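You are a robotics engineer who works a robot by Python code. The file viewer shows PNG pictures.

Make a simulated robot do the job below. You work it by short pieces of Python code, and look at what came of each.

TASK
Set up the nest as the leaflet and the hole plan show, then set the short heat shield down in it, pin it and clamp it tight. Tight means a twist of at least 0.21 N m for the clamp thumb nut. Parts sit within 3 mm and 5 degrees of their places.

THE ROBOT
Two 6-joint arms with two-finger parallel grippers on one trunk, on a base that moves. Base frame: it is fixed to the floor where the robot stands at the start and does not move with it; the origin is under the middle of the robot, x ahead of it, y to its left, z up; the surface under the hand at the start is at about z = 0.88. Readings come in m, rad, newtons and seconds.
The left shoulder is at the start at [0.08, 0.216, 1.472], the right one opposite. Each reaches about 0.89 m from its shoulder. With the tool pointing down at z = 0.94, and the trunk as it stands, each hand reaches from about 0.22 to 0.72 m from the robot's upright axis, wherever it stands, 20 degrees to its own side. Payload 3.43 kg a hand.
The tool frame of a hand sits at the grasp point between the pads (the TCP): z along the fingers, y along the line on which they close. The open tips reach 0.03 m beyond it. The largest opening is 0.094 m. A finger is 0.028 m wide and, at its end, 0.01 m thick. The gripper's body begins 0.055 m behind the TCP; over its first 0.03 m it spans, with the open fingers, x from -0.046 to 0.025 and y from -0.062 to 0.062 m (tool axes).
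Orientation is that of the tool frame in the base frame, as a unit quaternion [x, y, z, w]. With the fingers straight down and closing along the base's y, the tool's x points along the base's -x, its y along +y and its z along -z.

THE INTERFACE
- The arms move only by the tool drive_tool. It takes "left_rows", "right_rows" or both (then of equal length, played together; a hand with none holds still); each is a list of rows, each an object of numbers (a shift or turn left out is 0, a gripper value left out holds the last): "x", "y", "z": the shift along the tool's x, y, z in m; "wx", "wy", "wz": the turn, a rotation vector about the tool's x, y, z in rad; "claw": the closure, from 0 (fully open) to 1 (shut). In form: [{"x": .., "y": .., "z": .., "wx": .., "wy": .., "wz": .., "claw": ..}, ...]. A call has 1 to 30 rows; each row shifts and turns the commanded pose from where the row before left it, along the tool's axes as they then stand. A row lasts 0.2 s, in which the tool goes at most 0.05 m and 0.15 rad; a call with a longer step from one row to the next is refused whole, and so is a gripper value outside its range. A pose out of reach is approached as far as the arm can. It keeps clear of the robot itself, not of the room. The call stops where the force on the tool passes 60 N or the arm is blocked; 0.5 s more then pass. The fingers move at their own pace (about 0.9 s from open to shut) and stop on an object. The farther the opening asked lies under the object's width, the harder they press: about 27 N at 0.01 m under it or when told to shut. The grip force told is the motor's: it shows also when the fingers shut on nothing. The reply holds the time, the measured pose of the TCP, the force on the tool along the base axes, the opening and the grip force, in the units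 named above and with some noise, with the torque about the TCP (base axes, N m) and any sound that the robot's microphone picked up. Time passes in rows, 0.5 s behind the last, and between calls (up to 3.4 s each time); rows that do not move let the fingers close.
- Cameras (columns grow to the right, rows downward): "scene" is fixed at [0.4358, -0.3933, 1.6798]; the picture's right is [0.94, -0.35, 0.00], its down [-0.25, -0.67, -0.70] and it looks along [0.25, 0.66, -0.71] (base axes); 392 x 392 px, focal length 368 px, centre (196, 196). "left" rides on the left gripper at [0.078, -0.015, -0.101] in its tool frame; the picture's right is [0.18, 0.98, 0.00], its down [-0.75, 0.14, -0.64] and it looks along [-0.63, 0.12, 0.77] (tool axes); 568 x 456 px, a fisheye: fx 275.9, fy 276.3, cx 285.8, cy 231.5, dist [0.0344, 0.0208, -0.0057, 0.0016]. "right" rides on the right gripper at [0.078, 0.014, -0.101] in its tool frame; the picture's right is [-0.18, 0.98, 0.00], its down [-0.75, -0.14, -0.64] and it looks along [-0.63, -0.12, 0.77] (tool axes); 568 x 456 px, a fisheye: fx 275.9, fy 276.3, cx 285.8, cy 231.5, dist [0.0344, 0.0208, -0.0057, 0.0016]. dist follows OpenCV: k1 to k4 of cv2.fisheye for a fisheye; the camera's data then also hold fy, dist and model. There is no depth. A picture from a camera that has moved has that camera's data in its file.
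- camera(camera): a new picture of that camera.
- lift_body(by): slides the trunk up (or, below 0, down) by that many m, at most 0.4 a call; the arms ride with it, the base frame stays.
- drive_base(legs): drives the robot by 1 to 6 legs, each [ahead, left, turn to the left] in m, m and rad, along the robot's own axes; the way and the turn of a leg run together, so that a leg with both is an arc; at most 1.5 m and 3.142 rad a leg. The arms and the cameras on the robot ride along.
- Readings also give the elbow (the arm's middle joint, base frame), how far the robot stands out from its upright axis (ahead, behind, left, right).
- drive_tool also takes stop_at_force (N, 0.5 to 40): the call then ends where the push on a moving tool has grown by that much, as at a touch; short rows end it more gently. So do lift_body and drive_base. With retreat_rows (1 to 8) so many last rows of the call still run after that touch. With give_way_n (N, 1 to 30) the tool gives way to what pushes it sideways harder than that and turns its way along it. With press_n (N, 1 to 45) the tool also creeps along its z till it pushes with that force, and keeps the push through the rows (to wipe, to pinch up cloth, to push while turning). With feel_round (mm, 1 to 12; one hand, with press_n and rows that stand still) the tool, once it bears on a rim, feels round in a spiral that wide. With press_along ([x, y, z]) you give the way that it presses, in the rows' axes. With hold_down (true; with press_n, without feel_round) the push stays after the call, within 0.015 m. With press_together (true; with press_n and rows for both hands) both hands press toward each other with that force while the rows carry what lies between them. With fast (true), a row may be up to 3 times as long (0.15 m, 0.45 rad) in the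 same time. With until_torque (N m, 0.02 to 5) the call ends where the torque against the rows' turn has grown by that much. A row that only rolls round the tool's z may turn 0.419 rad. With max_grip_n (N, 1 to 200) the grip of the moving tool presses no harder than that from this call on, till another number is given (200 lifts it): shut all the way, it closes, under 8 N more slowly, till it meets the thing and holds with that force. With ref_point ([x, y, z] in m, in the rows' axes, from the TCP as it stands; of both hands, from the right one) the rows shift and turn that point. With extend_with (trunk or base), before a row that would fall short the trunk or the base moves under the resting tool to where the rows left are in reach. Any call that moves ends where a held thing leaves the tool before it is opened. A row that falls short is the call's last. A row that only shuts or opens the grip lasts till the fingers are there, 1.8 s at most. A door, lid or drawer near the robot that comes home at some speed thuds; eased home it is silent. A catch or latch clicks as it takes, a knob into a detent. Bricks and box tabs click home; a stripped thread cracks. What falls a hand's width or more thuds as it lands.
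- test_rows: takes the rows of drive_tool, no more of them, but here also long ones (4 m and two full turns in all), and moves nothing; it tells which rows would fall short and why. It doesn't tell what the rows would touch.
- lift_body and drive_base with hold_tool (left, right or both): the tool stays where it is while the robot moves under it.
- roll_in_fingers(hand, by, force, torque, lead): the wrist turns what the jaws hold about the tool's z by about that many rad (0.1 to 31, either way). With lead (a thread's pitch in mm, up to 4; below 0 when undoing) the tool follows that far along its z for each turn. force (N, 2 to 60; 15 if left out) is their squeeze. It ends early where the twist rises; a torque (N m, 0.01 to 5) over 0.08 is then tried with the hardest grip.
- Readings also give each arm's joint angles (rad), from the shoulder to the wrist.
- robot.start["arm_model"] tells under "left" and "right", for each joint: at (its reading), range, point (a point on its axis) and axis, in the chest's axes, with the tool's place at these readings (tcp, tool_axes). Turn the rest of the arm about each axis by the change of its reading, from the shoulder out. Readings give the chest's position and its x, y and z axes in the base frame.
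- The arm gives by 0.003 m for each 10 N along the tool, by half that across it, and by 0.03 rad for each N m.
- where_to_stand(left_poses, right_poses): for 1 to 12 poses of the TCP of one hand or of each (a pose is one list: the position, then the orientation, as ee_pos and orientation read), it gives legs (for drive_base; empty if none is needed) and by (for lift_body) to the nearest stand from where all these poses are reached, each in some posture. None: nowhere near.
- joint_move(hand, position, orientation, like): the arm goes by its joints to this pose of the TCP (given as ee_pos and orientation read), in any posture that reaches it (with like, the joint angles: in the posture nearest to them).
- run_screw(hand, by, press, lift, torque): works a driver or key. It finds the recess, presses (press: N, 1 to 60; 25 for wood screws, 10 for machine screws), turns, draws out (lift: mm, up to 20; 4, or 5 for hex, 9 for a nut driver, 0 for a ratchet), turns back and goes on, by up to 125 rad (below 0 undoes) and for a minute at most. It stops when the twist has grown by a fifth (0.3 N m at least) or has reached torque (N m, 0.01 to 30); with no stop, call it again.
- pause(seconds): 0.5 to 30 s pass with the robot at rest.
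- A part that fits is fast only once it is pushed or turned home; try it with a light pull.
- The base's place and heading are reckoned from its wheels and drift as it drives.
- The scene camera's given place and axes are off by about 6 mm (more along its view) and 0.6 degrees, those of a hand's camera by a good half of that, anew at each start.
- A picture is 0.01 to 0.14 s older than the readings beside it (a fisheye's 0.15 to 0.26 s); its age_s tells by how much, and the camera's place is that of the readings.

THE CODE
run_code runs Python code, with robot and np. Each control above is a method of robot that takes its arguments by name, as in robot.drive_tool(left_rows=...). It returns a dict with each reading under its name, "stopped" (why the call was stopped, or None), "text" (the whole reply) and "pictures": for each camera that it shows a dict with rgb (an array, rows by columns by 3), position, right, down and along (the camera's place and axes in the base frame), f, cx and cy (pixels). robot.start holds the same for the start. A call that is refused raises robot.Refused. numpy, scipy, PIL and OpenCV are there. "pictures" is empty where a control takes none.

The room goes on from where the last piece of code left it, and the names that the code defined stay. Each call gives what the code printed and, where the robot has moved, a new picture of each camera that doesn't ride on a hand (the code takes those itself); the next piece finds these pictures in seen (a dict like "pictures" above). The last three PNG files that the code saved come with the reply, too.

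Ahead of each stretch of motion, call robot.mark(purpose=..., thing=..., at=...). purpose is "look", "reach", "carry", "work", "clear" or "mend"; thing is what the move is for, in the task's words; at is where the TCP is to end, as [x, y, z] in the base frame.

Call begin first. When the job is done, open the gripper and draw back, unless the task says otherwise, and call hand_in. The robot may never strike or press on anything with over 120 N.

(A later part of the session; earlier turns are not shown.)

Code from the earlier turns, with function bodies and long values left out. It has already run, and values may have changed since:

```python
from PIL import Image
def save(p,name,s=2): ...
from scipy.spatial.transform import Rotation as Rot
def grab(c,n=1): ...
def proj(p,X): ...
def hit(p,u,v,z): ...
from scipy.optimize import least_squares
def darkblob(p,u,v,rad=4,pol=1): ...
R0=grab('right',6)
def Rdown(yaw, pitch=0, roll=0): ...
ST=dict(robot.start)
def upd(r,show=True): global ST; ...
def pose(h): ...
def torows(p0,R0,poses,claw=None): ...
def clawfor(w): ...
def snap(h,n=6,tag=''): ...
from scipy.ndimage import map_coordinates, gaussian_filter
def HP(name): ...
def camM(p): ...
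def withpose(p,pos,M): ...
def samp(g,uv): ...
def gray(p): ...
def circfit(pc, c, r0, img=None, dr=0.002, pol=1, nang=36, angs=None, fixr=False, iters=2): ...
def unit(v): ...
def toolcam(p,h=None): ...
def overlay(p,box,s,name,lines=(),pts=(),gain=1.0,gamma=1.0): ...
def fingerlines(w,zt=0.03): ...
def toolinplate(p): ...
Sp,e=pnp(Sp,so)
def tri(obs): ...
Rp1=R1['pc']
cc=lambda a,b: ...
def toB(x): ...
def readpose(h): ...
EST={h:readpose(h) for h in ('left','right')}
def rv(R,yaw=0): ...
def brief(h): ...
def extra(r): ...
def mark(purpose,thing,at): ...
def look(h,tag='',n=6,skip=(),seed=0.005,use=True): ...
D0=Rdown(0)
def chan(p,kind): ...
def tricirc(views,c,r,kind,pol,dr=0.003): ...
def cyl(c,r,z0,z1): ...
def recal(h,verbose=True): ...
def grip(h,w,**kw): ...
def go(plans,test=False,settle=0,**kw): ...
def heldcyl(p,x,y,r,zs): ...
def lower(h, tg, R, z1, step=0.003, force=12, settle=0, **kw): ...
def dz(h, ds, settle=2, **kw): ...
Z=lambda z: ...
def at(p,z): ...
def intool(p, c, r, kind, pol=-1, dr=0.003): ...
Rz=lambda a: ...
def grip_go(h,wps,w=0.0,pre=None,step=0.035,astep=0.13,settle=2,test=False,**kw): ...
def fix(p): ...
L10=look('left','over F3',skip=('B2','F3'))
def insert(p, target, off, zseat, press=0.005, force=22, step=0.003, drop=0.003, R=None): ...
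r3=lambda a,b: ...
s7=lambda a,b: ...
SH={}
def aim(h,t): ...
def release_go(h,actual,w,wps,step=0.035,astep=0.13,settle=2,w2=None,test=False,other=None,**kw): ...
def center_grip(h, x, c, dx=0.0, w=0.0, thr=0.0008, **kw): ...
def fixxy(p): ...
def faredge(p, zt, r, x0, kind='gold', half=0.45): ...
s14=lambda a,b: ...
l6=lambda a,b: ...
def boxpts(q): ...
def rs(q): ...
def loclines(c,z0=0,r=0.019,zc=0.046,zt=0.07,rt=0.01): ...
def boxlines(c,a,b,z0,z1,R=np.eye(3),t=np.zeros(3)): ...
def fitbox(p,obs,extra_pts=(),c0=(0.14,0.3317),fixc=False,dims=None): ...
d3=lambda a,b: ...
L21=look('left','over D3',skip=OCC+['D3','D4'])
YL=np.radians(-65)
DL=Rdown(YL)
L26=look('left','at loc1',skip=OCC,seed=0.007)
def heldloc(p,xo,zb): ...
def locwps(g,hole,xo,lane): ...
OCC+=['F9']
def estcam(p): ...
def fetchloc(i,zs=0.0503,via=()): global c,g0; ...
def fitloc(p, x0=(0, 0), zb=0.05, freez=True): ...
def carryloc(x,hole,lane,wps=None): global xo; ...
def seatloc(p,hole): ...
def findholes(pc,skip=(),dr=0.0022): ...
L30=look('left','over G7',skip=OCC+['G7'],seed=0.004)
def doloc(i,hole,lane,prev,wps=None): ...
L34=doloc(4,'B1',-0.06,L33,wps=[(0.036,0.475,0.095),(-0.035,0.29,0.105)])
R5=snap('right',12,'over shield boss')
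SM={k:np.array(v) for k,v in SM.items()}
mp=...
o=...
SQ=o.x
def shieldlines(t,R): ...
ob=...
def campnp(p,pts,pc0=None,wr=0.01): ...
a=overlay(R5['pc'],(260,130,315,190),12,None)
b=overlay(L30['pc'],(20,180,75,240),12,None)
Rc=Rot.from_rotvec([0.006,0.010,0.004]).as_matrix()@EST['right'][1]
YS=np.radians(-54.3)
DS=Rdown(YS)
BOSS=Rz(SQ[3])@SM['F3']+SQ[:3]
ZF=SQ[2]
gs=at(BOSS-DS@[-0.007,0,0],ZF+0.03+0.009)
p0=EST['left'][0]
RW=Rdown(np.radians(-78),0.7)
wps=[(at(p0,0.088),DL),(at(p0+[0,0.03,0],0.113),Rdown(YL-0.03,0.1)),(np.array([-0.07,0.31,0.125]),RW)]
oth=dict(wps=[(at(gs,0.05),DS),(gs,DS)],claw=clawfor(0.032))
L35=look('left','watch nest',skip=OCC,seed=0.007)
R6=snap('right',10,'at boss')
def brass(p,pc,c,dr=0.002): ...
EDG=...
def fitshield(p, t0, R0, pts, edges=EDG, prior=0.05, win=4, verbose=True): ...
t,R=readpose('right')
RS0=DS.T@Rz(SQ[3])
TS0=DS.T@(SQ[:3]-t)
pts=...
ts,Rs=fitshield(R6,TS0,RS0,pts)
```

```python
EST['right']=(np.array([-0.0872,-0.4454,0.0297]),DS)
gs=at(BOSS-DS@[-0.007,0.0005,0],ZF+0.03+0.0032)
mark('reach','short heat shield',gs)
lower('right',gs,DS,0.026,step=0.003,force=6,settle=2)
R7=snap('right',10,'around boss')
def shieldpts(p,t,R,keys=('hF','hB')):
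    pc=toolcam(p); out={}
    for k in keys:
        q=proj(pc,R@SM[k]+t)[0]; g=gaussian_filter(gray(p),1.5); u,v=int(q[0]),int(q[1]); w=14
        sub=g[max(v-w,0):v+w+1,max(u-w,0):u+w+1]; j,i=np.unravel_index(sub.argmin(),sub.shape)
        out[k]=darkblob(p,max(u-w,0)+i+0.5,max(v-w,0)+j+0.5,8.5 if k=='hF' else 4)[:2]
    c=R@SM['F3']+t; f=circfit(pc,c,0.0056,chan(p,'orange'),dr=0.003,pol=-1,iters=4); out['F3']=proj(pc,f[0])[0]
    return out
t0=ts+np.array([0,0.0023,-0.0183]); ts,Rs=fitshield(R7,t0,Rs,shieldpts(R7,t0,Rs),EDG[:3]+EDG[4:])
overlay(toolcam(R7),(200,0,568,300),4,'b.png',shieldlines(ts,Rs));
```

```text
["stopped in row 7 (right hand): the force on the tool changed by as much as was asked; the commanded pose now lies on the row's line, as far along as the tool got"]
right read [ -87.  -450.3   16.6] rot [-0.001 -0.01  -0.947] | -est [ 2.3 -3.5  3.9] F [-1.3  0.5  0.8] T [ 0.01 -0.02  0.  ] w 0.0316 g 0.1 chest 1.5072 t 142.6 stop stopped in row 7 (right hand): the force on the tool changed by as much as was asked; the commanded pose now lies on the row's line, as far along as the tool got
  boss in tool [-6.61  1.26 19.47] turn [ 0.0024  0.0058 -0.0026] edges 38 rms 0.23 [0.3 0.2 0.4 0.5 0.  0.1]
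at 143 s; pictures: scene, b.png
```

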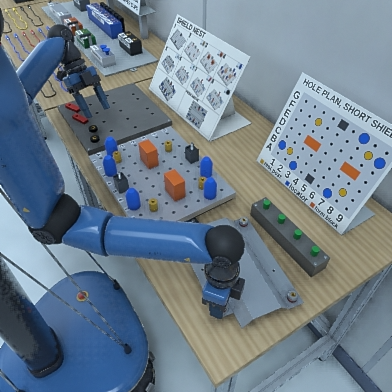

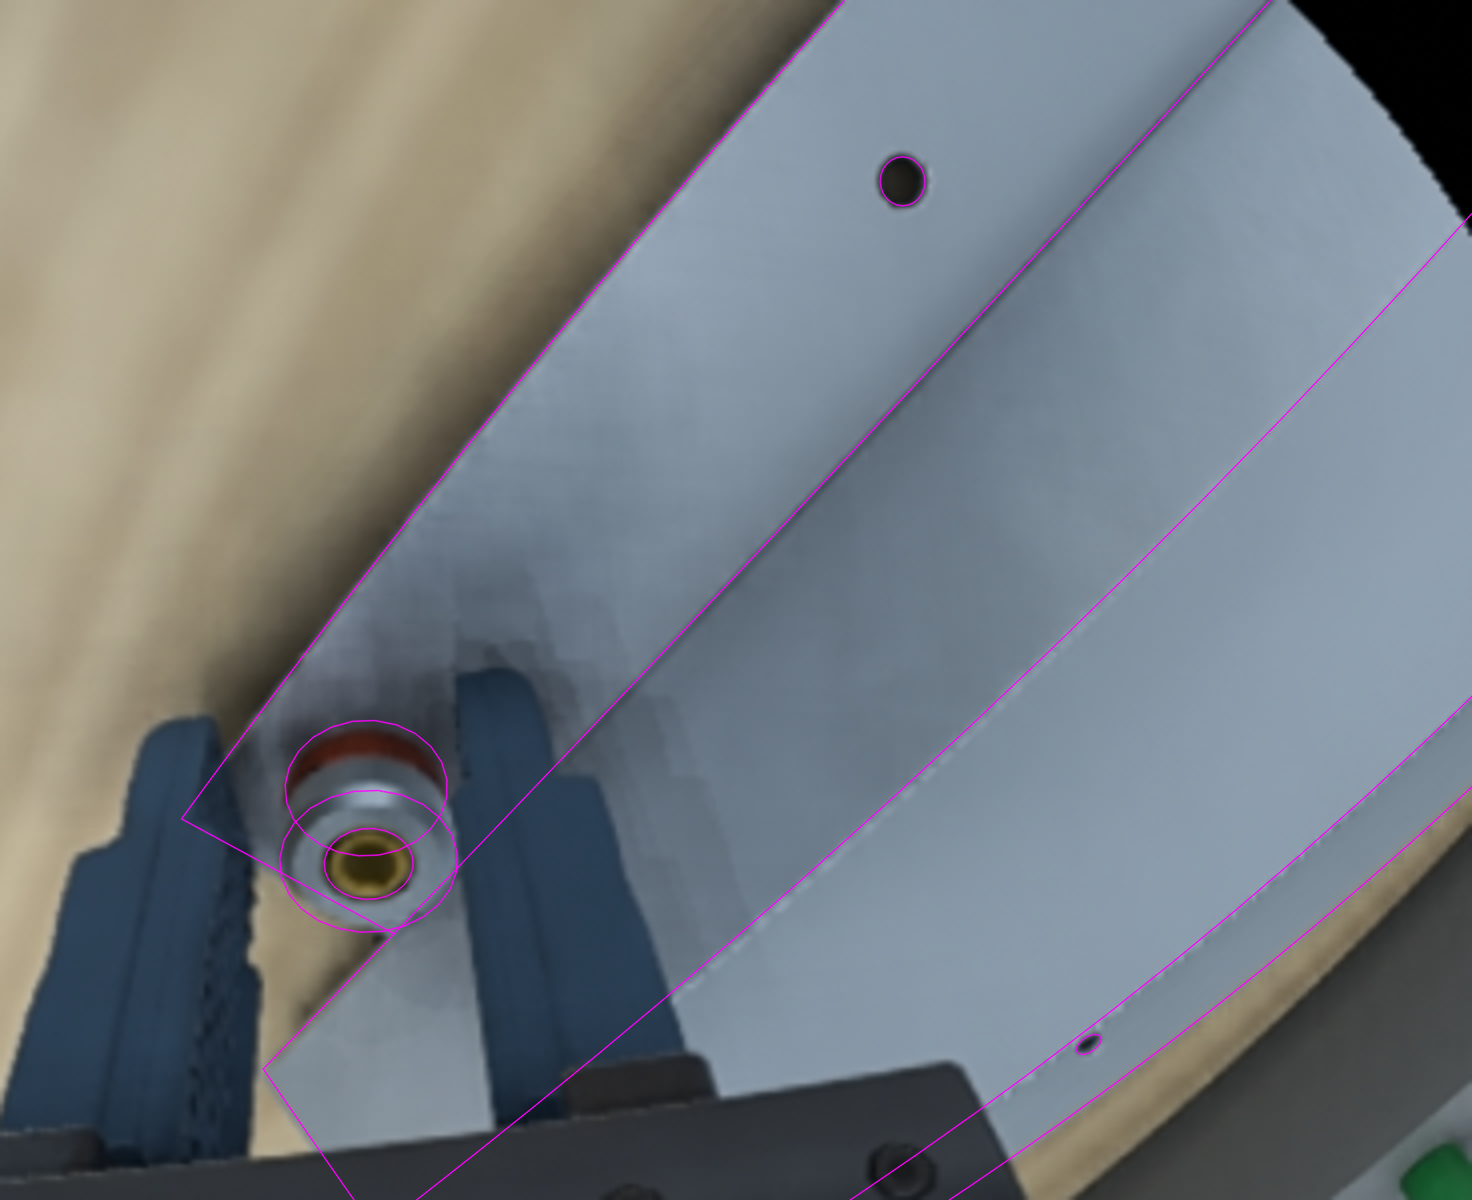

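```python
r=upd(robot.drive_tool(right_rows=[dict(x=0.0018,y=0.0012,claw=clawfor(0.0268)),dict(claw=clawfor(0.0268)),dict(z=0.0015),dict(z=0.0015),dict(z=0.001),dict(x=0),dict(x=0)],stop_at_force=4),False); extra(r); brief('right')
R8=snap('right',10,'around boss')
t0=ts+np.array([-0.0018,-0.0012,-0.003]); ts,Rs=fitshield(R8,t0,Rs,shieldpts(R8,t0,Rs),EDG[:3]+EDG[4:])
overlay(toolcam(R8),(220,140,380,270),7,'b.png',shieldlines(ts,Rs),gamma=0.8);
```

```text
["stopped in row 6 (right hand): the force on the tool changed by as much as was asked; the commanded pose now lies on the row's line, as far along as the tool got"]
right read [ -85.9 -449.8   14.5] rot [-0.001 -0.01  -0.947] | -est [ 3.3 -3.  -2.1] F [-0.9 -0.5  1.8] T [ 0.    0.   -0.01] w 0.0264 g 0.1 chest 1.5072 t 144.4 stop stopped in row 6 (right hand): the force on the tool changed by as much as was asked; the commanded pose now lies on the row's line, as far along as the tool got
  boss in tool [-7.68  0.24 17.64] turn [ 0.0003  0.0002 -0.0004] edges 39 rms 0.22 [0.4 0.1 0.3 0.3 0.  0.2]
at 144 s; pictures: scene, b.png
```

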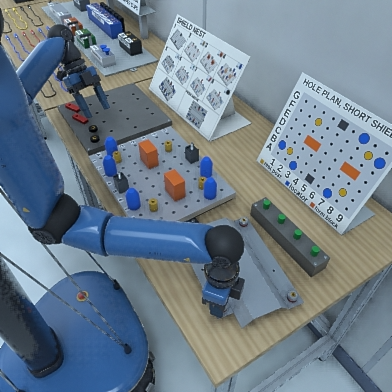

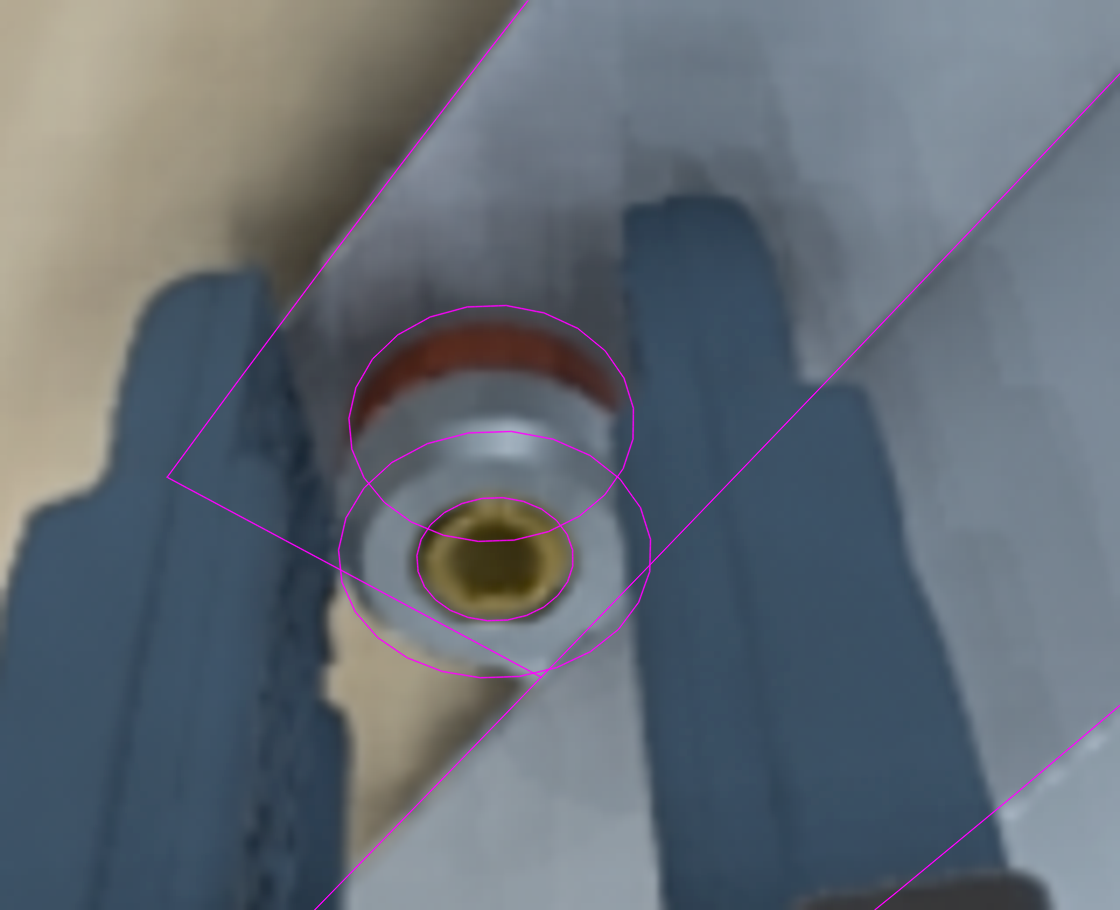

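```python
grip('right',0.0); assert 0.021<ST['right_grip_width']<0.026
EST['right']=(at(BOSS-DS@[-0.0077,0,0],BOSS[2]+0.0172),DS)
mark('carry','short heat shield to the nest',[0.085,0.075,0.075])
g=EST['right'][0]; Rx=lambda a:Rot.from_euler('x',a).as_matrix(); Ry=lambda a:Rot.from_euler('y',a).as_matrix()
go({'right':dict(wps=[(g+[0,0,0.015],DS@Rx(-0.015))],step=0.005)},settle=3)
R9=snap('right',10,'shield lifted'); print('torque in tool',pose('right')[1].T@ST['right_wrist_torque'])
ts0,Rs0=ts,Rs
ts,Rs=fitshield(R9,ts,Rs,shieldpts(R9,ts,Rs),EDG[:3]+EDG[4:],prior=0.3)
overlay(toolcam(R9),(200,0,568,300),4,'b.png',shieldlines(ts,Rs));
```

```text
right read [ -85.9 -449.6   14.7] rot [-0.001 -0.01  -0.947] | -est [ 3.4 -2.8 -1.9] F [-0.4  0.6  1.2] T [ 0.03 -0.03  0.02] w 0.0225 g 27.2 chest 1.5073 t 145.1 stop None
right read [ -85.8 -451.7   29.4] rot [ 0.016 -0.023 -0.945] | -est [ 3.4 -5.7 -0.3] F [ 0.4 -0.7 -3.4] T [-0.21  0.3  -0.01] w 0.0225 g 26.6 chest 1.5083 t 146.9 stop None
torque in tool [0.36801145 0.00598414 0.0056357 ]
  boss in tool [-10.13  -0.6   21.23] turn [-0.1073 -0.0374 -0.0402] edges 27 rms 0.93 [-2.7 -0.4  0.   2.6  0.  -0.2]
at 147 s; pictures: scene, b.png
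```

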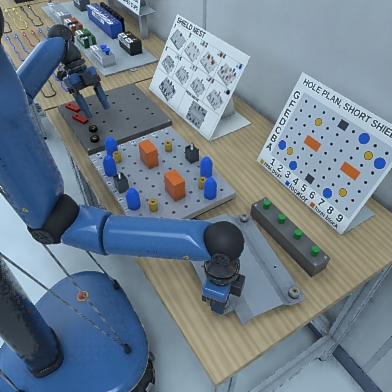

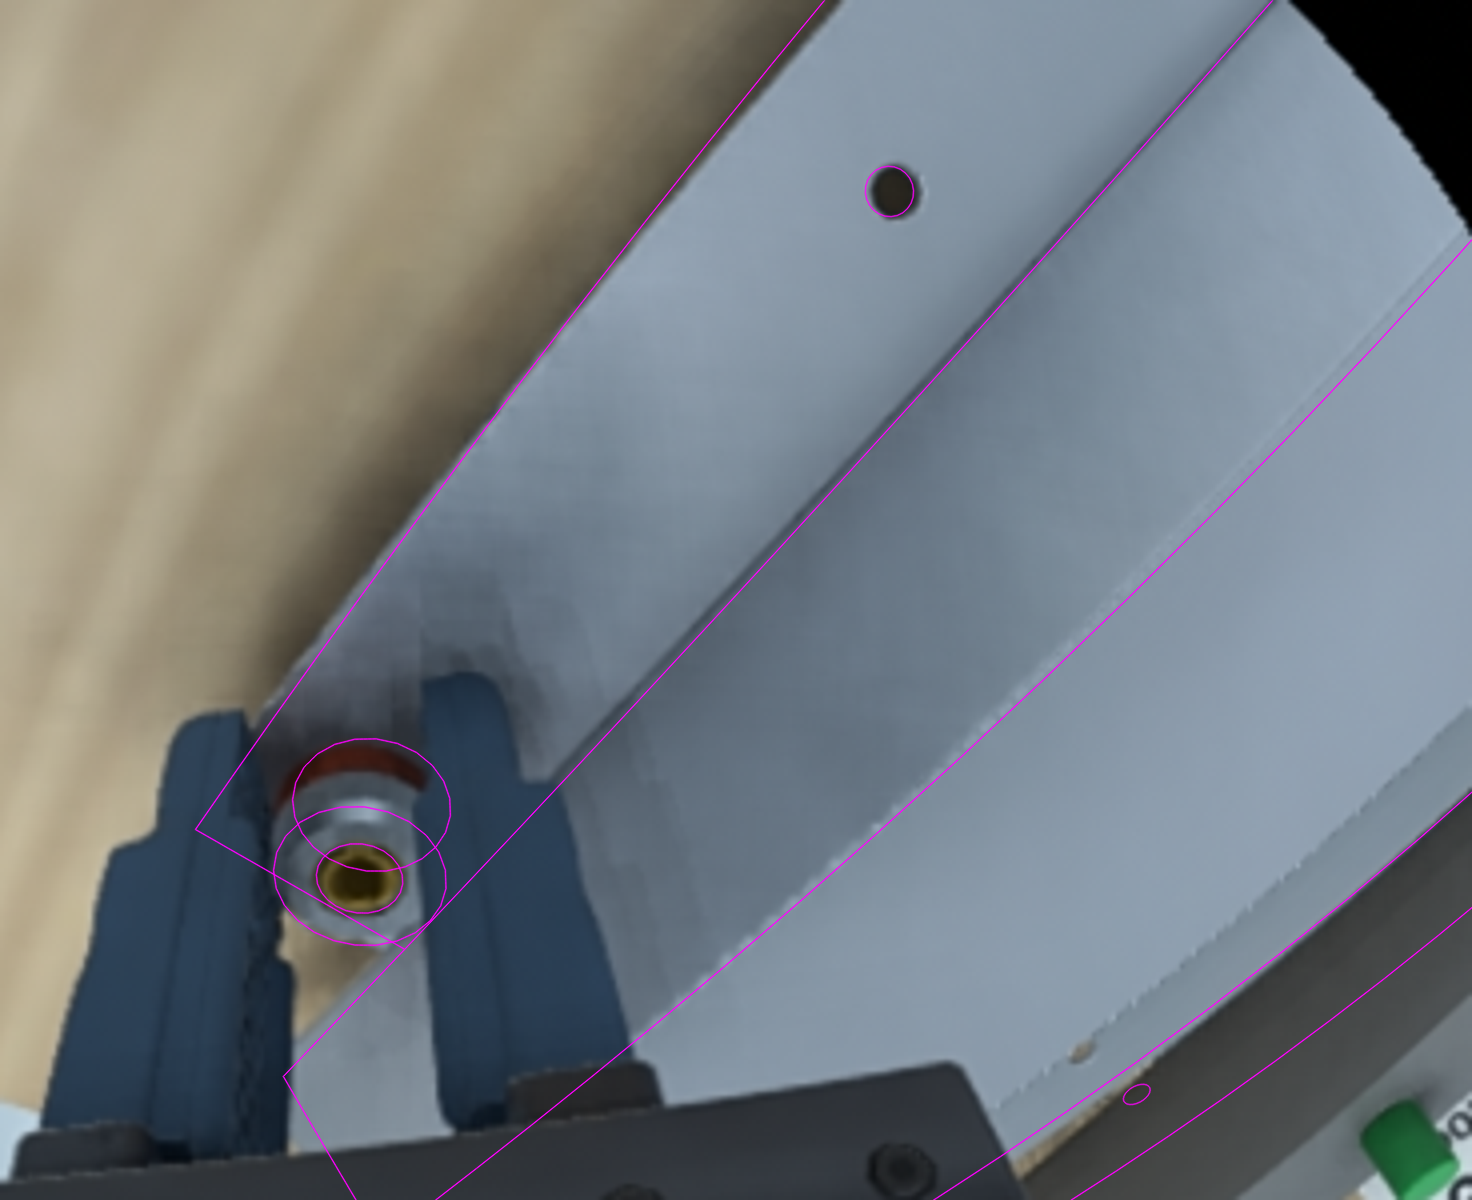

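```python
pts=shieldpts(R9,ts0,Rs0,('hF',)); pts['hB']=(200+1080/4,1050/4)
ts,Rs=fitshield(R9,ts0,Rs0,pts,EDG[:3]+EDG[4:],prior=0.3); R9['sh']=(ts,Rs); PTS9=pts
overlay(toolcam(R9),(200,0,568,300),4,'b.png',shieldlines(ts,Rs))
t,R=readpose('right'); print('shield in plate axes',Rot.from_matrix(R@Rs).as_euler('ZYX'))
for k in ('F3','F8','B2','B8'): print(k,((R@(Rs@SM[k]+ts)+t)*1000).round(1))
```

```text
boss in tool [-7.55 -0.22 17.66] turn [ 0.0067 -0.0052  0.0035] edges 40 rms 0.47 [ 0.5  0.1 -0.1  0.2  1.1  2.5]
shield in plate axes [ 2.96761924  0.02104248 -0.00985371]
F3 [ -81.1 -457.9   11.8]
F8 [ -46.6 -260.9   13.8]
B2 [  69.5 -524.9   14.8]
B8 [ 111.  -288.6   17.2]
at 147 s; pictures: b.png
```

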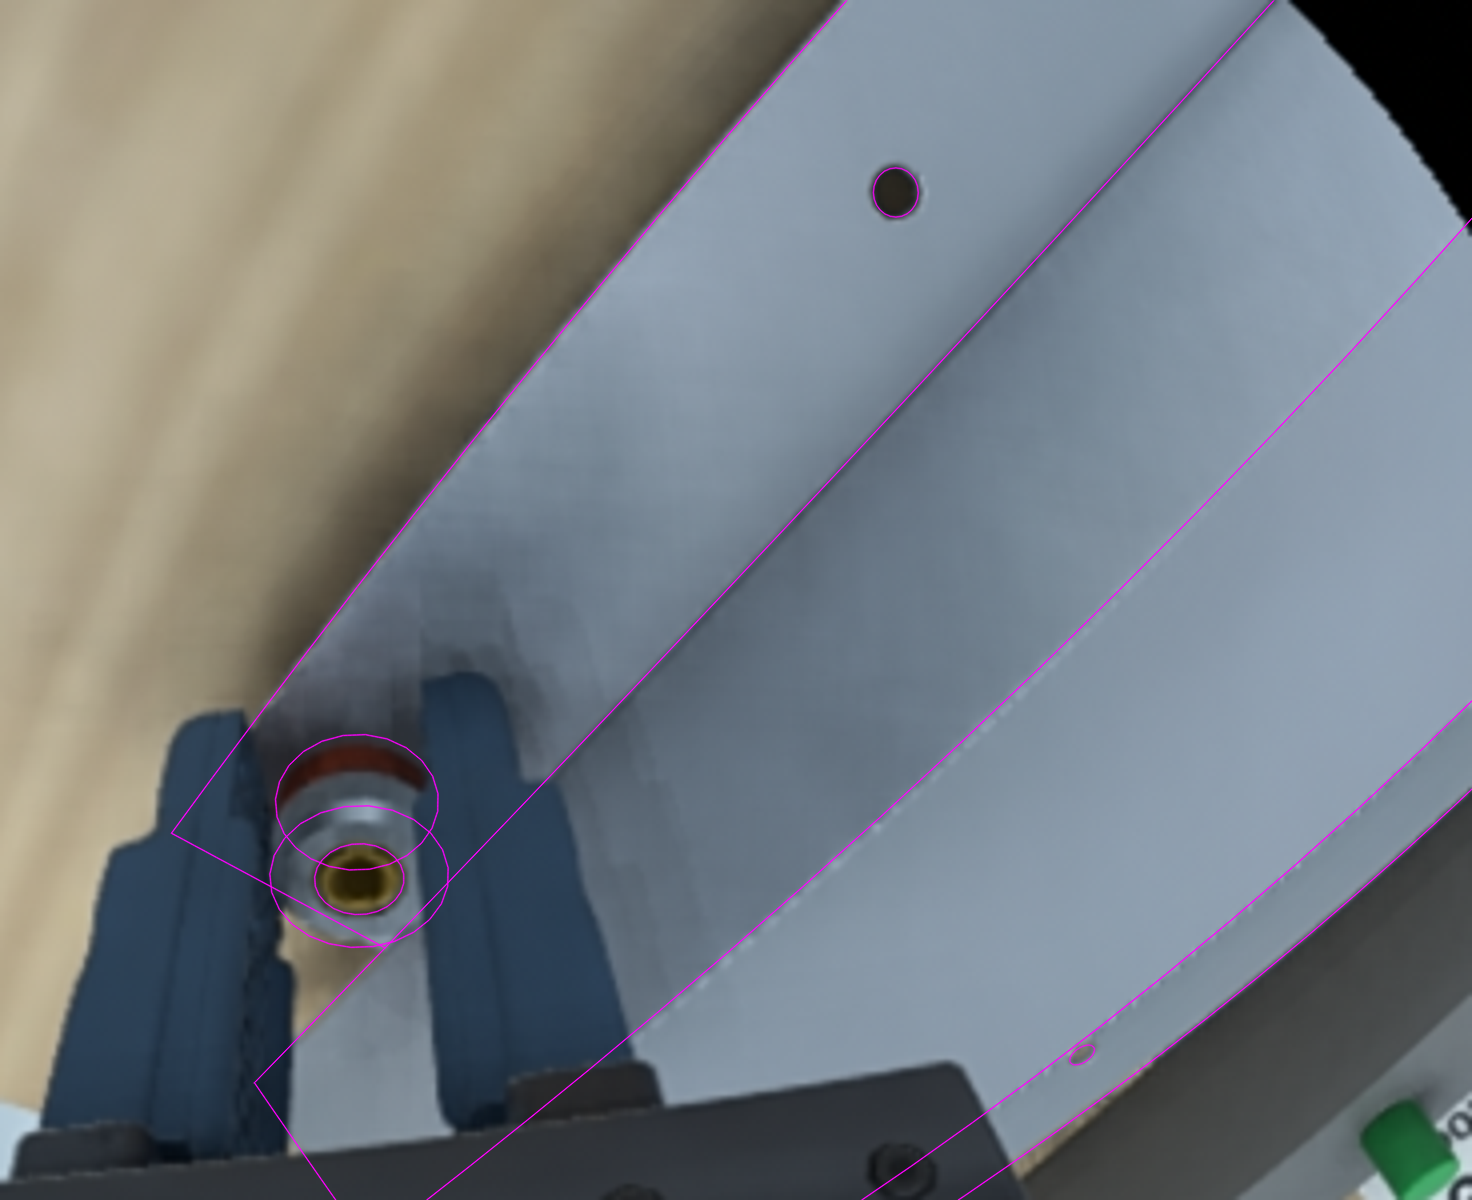

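```python
EST['right']=(EST['right'][0],Rot.from_rotvec([-0.004,-0.002,0.002]).as_matrix()@EST['right'][1])
def toolfor(c,Rsh,ts,Rs): R=Rsh@Rs.T; return np.array(c)-R@ts,R
p0,Rc=EST['right']; c0=p0+Rc@ts; ph0=Rot.from_matrix(Rc@Rs).as_euler('ZYX')[0]; print(c0,ph0)
ZH=0.088   # flange top while over the nest
lift=[(p0+[0,0,d],Rc) for d in (0.012,0.034,0.058,0.076)]
N=28; w=np.ones(N); w[:2]=(0.35,0.75); w[-3:]=(0.8,0.5,0.2); s=np.cumsum(w)/w.sum()
z0=c0[2]+0.076; sw=[]
for a in s:
    b=a**1.25; z=z0+(ZH+0.002-z0)*min(1,a/0.1)-0.002*a
    t,R=toolfor([c0[0]*(1-b),c0[1]*(1-b),z],Rz(ph0+(2*np.pi-ph0)*a),ts,Rs); sw.append((t,R))
rows1=torows(p0,Rc,lift); rows2=torows(*lift[-1],sw)
print(max(np.linalg.norm([r['x'],r['y'],r['z']]) for r in rows2),max(np.linalg.norm([r['wx'],r['wy'],r['wz']]) for r in rows2))
for t,R in sw[::4]+sw[-1:]: print(t.round(3),round(Rot.from_matrix(R@D0.T).as_euler('ZYX')[0],2))
print(robot.test_rows(right_rows=torows(p0,Rc,lift[-1:]+sw))['text'])
```

```text
[ 0.0080535  -0.38712778 -0.00452046] 2.967178160393197
0.03265902337152198 0.12953152917134417
[-0.086 -0.448  0.11 ] -0.9
[-0.047 -0.448  0.125] -0.41
[ 0.009 -0.409  0.125] 0.1
[ 0.063 -0.333  0.125] 0.62
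[ 0.102 -0.226  0.124] 1.14
[ 0.115 -0.1    0.124] 1.66
[0.099 0.029 0.124] 2.18
[0.085 0.075 0.124] 2.37
every row is in reach
at 147 s; pictures: scene
```

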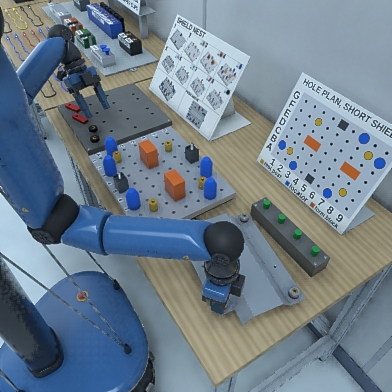

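```python
r=upd(robot.drive_tool(right_rows=rows1),False); extra(r); EST['right']=lift[-1]; brief('right')
assert r['stopped'] is None and 0.021<ST['right_grip_width']<0.024
r=upd(robot.drive_tool(right_rows=rows2+[dict(x=0),dict(x=0)]),False); extra(r); EST['right']=sw[-1]; brief('right')
R10=snap('right',10,'shield over nest'); L36=snap('left',10,'watch'); print('torque in tool',pose('right')[1].T@ST['right_wrist_torque'])
save(R10,'a.png'); save(L36,'b.png')
```

```text
right read [ -86.8 -451.2  106.3] rot [ 0.016 -0.023 -0.945] | -est [ 2.5 -5.2  0.6] F [ 0.6 -0.  -3.8] T [-0.2   0.31 -0.02] w 0.0225 g 26.7 chest 1.5083 t 148.1 stop None
right read [ 87.9  70.8 123.6] rot [-0.014 -0.009  2.372] | -est [ 2.6 -3.8 -0. ] F [-0.2  0.1 -3.7] T [ 0.25 -0.29  0.  ] w 0.0228 g 27.2 chest 1.5083 t 154.2 stop None
torque in tool [0.38465518 0.03215651 0.00252043]
at 154 s; pictures: scene, a.png, b.png
```

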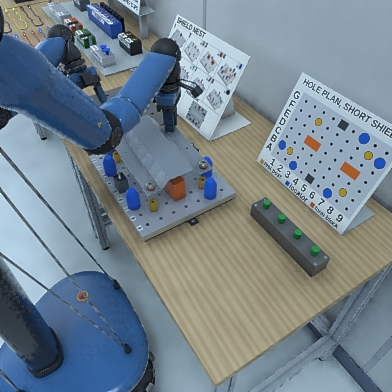

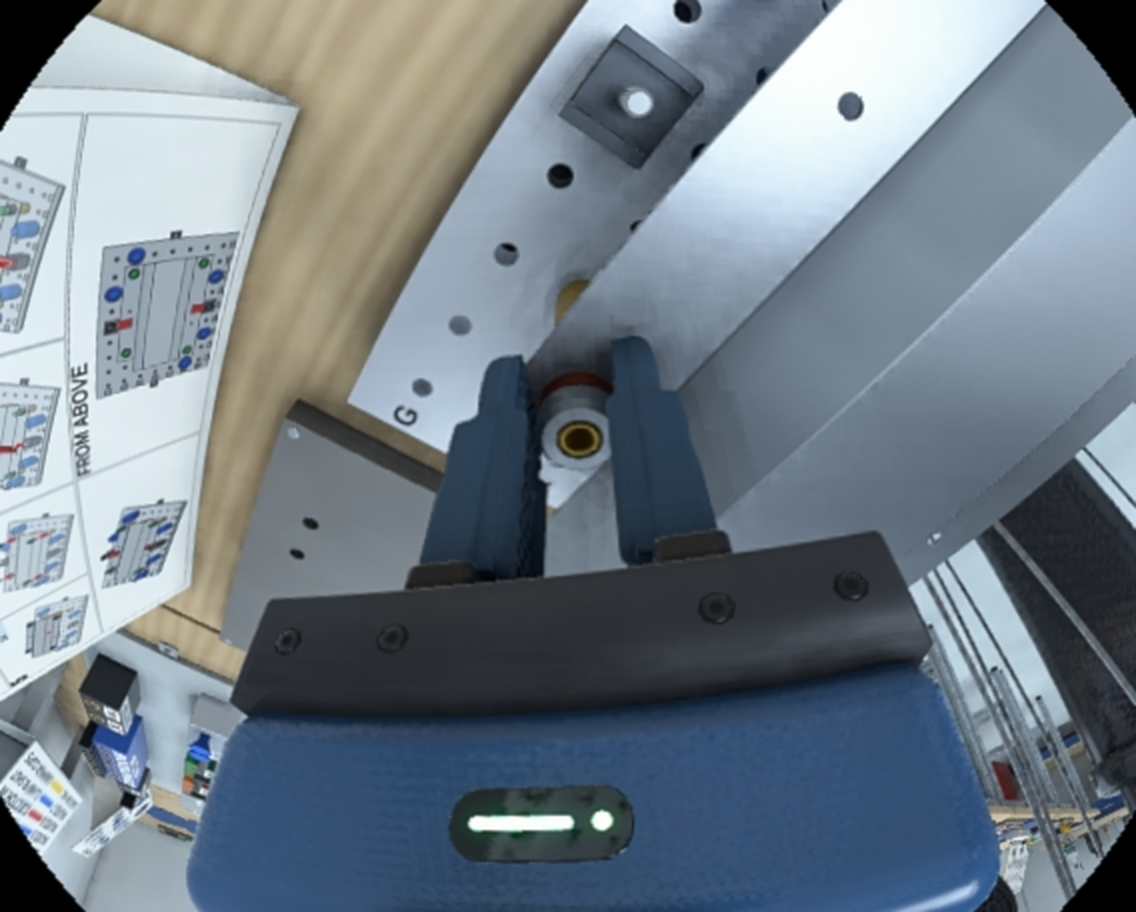

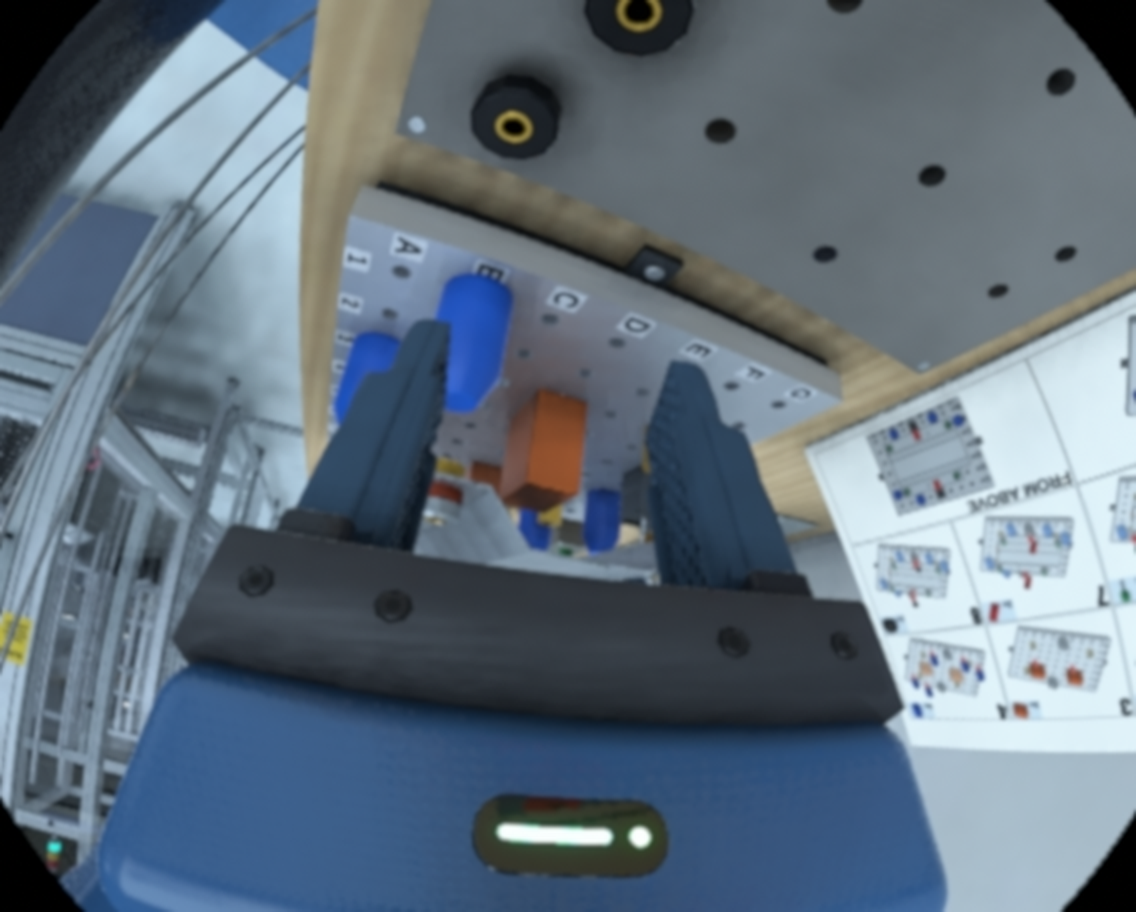

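```python
TH1=[]
for v in (0.311,0.351):
    ob=[]
    for p in (L21,L26):
        f=circfit(p['pc'],[0.14,v,-0.012],0.005,dr=0.003,iters=3); ob.append(f[0])
    print(np.round(ob,4)); TH1.append(np.mean(ob,0))
print(hit(Rp1,949/2,341/2,-0.011),hit(L10['pc'],843/2,541/2,-0.011))
def rightfit(p):
    pc=estcam(p)
    for it in range(3):
        pts=[]
        for X in [HP(h) for h in ('G1','G2','G3','G4','G6')]+TH1:
            q=proj(pc,X)[0]
            if not(8<q[0]<560 and 3<q[1]<300): continue
            f=circfit(pc,X,0.0048,dr=0.004 if it==0 else 0.002,iters=3)
            if f is not None and f[2]<0.4 and abs(f[1]-0.0048)<0.001: pts.append((X,proj(pc,f[0])[0]))
        X=np.array([0.12,0,0.0646]); f=circfit(pc,X,0.003,dr=0.002,pol=-1,iters=3)
        if f is not None and 8<proj(pc,X)[0][1]: pts.append((X,proj(pc,f[0])[0]))
        pc=campnp(p,pts,pc,wr=0.02)
    return pc
pc=campnp(R10,[(HP('G1'),(422/2,386/2)),(HP('G2'),(460/2,325/2)),(HP('G3'),(506/2,253/2)),(HP('G4'),(560/2,175/2)),(TH1[0],(310/2,523/2)),(TH1[1],(297/2,553/2)),(np.array([0.12,0,0.0646]),(638/2,102/2))])
fix(R10); pc=rightfit(R10)
pts=shieldpts(R10,ts,Rs,('hF',))
ts2,Rs2=fitshield(R10,ts,Rs,pts,EDG[:3]+EDG[4:],prior=0.02)
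t,R=toolinplate(R10)
for a,b in ((ts,Rs),(ts2,Rs2)):
    print('centre',((t+R@a)*1000).round(1),'ZYX',Rot.from_matrix(R@b).as_euler('ZYX').round(4))
    for k in ('F3','F8','B2','B8'): print(' ',k,((R@(b@SM[k]+a)+t)*1000).round(1))
overlay(pc,(130,0,568,300),3,'a.png',shieldlines(t+R@ts2,R@Rs2)+sum([cyl(HP(h),0.005,0,0) for h in ('G1','G2','G3','G4','G6')],[]))
S3=dict(Sp); S3['rgb']=grab('scene',12)['rgb']; S3.pop('g',None)
overlay(S3,(100,105,230,220),10,'b.png',shieldlines(t+R@ts2,R@Rs2));
```

```text
[[ 0.1399  0.3104 -0.012 ]
 [ 0.1407  0.3103 -0.012 ]]
[[ 0.14    0.3505 -0.012 ]
 [ 0.1409  0.3505 -0.012 ]]
[ 0.17155498  0.23881851 -0.011     ] [ 0.17174455  0.23900208 -0.011     ]
[ 0.1  0.2  0.1 -0.4 -0.   0.2 -0.1 -0.1  0.1 -0.2 -0.2  0.2  0.1  0. ]
tool [ 91.1  70.1 124.7] [ 0.0091 -0.0115 -0.0086]
[ 0.1  0.   0.1  0.1 -0.  -0.  -0.  -0.2 -0.1 -0.  -0.1  0.  -0.   0.1]
tool [ 91.7  69.8 123.4] [ 0.0119 -0.0092 -0.0094]
[ 0.1  0.   0.1  0.2 -0.  -0.1 -0.  -0.2 -0.  -0.  -0.1  0.  -0.1  0. ]
tool [ 91.6  69.8 123.2] [ 0.0124 -0.0097 -0.0093]
[ 0.1  0.   0.1  0.2 -0.  -0.1 -0.  -0.2 -0.  -0.  -0.1  0.  -0.1  0. ]
tool [ 91.6  69.8 123.2] [ 0.0125 -0.0098 -0.0093]
  boss in tool [-7.39 -0.17 17.57] turn [ 0.0079 -0.0334  0.0308] edges 41 rms 0.41 [-0.1  0.1  0.2 -0.1]
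centre [ 5.9 -3.6 85.9] ZYX [-0.0093 -0.0097  0.0125]
  F3 [ 86.5  75.5 105.6]
  F8 [  84.6 -124.5  103.1]
  B2 [-73.1 117.  104.6]
  B8 [ -75.3 -123.   101.6]
centre [ 3.3 -0.6 85.2] ZYX [-0.0397  0.0096  0.0413]
  F3 [ 86.6  75.3 105.7]
  F8 [  78.5 -124.3   97.4]
  B2 [-71.7 121.6 108.9]
  B8 [ -81.3 -118.    99. ]
at 154 s; pictures: a.png, b.png
```

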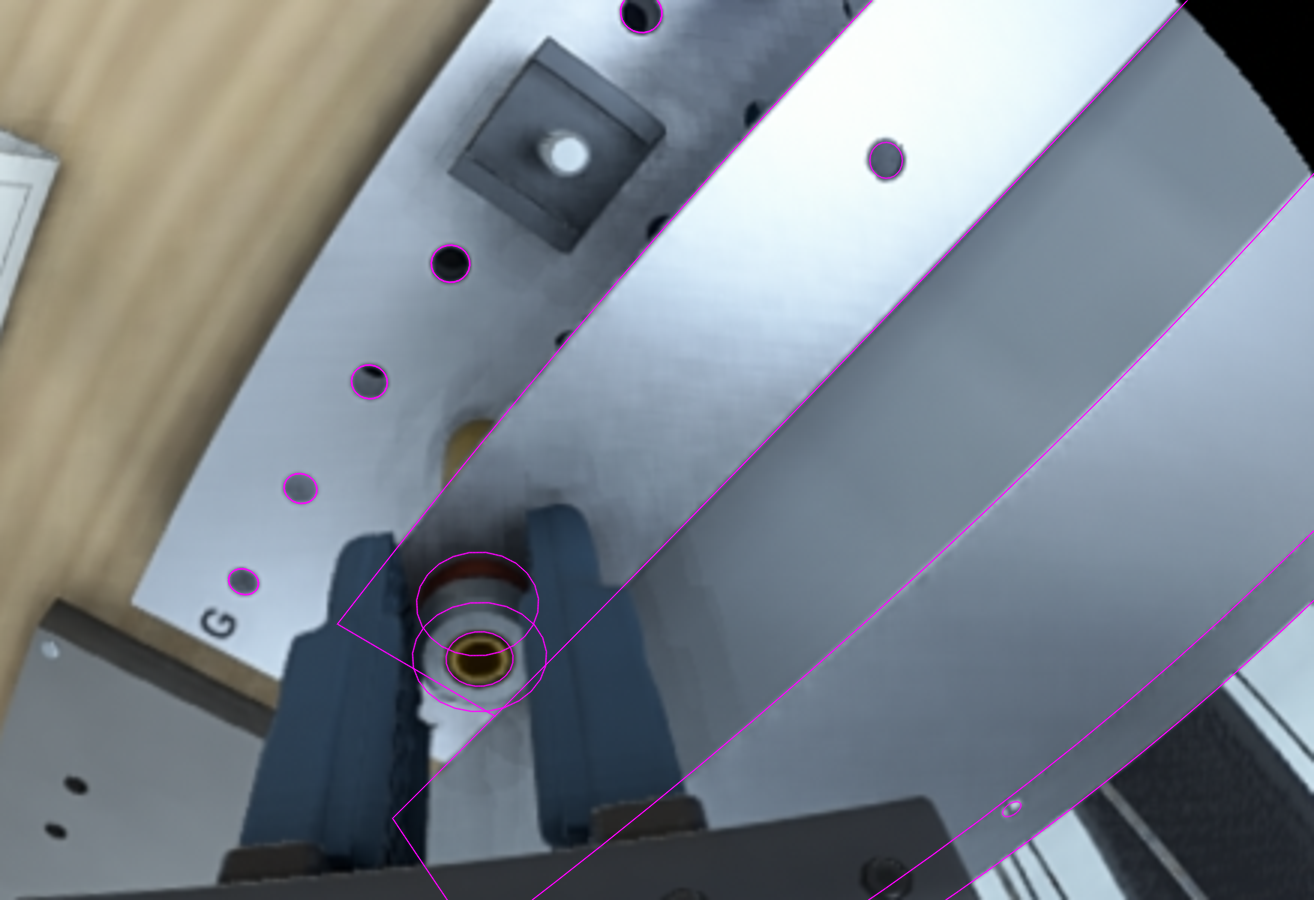

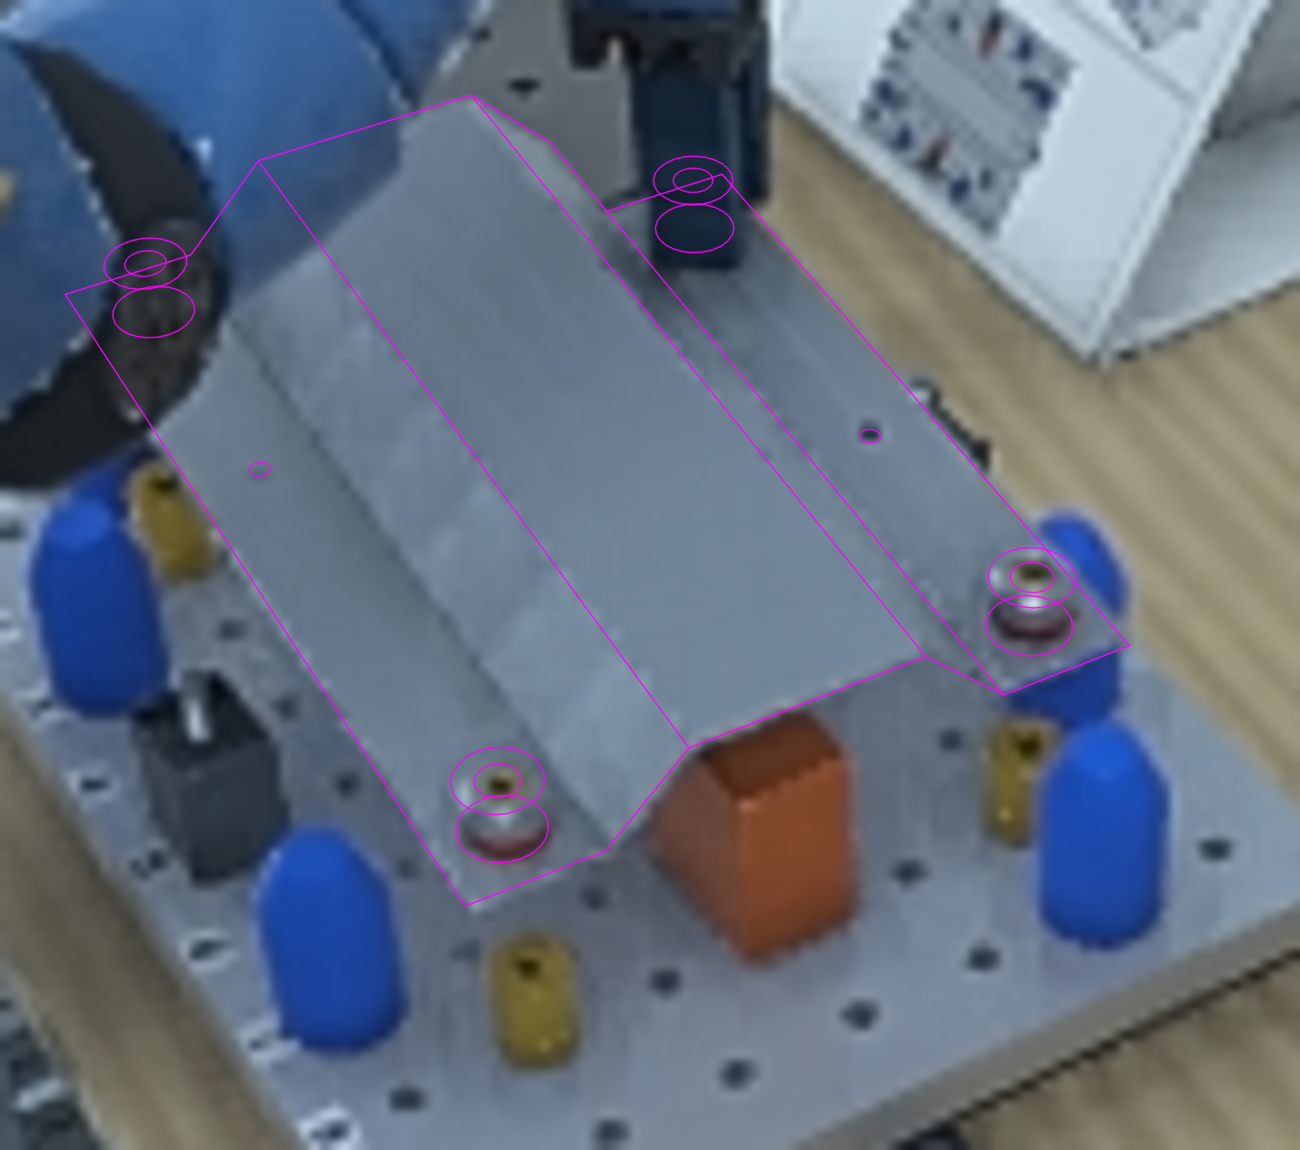

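```python
ts,Rs=ts2,Rs2
EST['right']=toolinplate(R10)
tg=toolfor([0,0,0.067],np.eye(3),ts,Rs)
mid=toolfor([0.0006,0,0.079],np.eye(3),ts,Rs)
mark('carry','short heat shield into the nest',tg[0])
go({'right':dict(wps=[mid,tg],step=0.006,astep=0.02)},settle=2)
def shieldlook(tag):
    global ts,Rs
    p=snap('right',10,tag); pc=rightfit(p); print('torque in tool',(pose('right')[1].T@ST['right_wrist_torque']).round(3))
    ts,Rs=fitshield(p,ts,Rs,shieldpts(p,ts,Rs,('hF',)),EDG[:3]+EDG[4:],prior=0.02); t,R=toolinplate(p)
    print('centre',((t+R@ts)*1000).round(1),'ZYX',Rot.from_matrix(R@Rs).as_euler('ZYX').round(4))
    for k in ('F3','F8','B2','B8'): print(' ',k,((R@(Rs@SM[k]+ts)+t)*1000).round(1))
    overlay(pc,(130,0,568,300),3,'a.png',shieldlines(t+R@ts,R@Rs)+sum([cyl(HP(h),0.005,0,0) for h in ('G1','G2','G3','G4','G6')],[]))
    S3=dict(Sp); S3['rgb']=grab('scene',12)['rgb']; S3.pop('g',None)
    overlay(S3,(100,105,230,220),10,'b.png',shieldlines(t+R@ts,R@Rs)); return p
R11=shieldlook('above locators')
```

```text
right read [ 81.6  75.7 103.1] rot [-0.032  0.042  2.408] | -est [-3.5  0.4  0.3] F [-0.   0.3 -3.1] T [ 0.26 -0.27  0.  ] w 0.0228 g 27.0 chest 1.5083 t 156.5 stop None
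[ 0.2  0.1  0.   0.2  0.  -0.2  0.1 -0.4 -0.1 -0.  -0.1  0.  -0.2  0.1]
tool [ 85.3  75.3 102.9] [-0.0066  0.0072  0.0067]
[ 0.2  0.1 -0.   0.2  0.  -0.2  0.1 -0.4 -0.1 -0.  -0.1  0.1 -0.1  0.1]
tool [ 85.3  75.3 102.9] [-0.0066  0.0074  0.0067]
[ 0.2  0.1 -0.   0.2  0.  -0.2  0.1 -0.4 -0.1 -0.  -0.1  0.1 -0.1  0.1]
tool [ 85.3  75.3 102.9] [-0.0066  0.0074  0.0067]
torque in tool [0.373 0.029 0.014]
  boss in tool [-7.08 -0.14 17.14] turn [ 0.0043 -0.0048  0.0028] edges 42 rms 0.23 [-0.   0.2  0.1 -0.1]
centre [ 0.4 -0.8 68.3] ZYX [ 0.004   0.008  -0.0002]
  F3 [80.2 79.5 85.6]
  F8 [  81.  -120.5   85.6]
  B2 [-79.9 118.9  86.9]
  B8 [ -79.  -121.1   86.9]
at 157 s; pictures: scene, a.png, b.png
```

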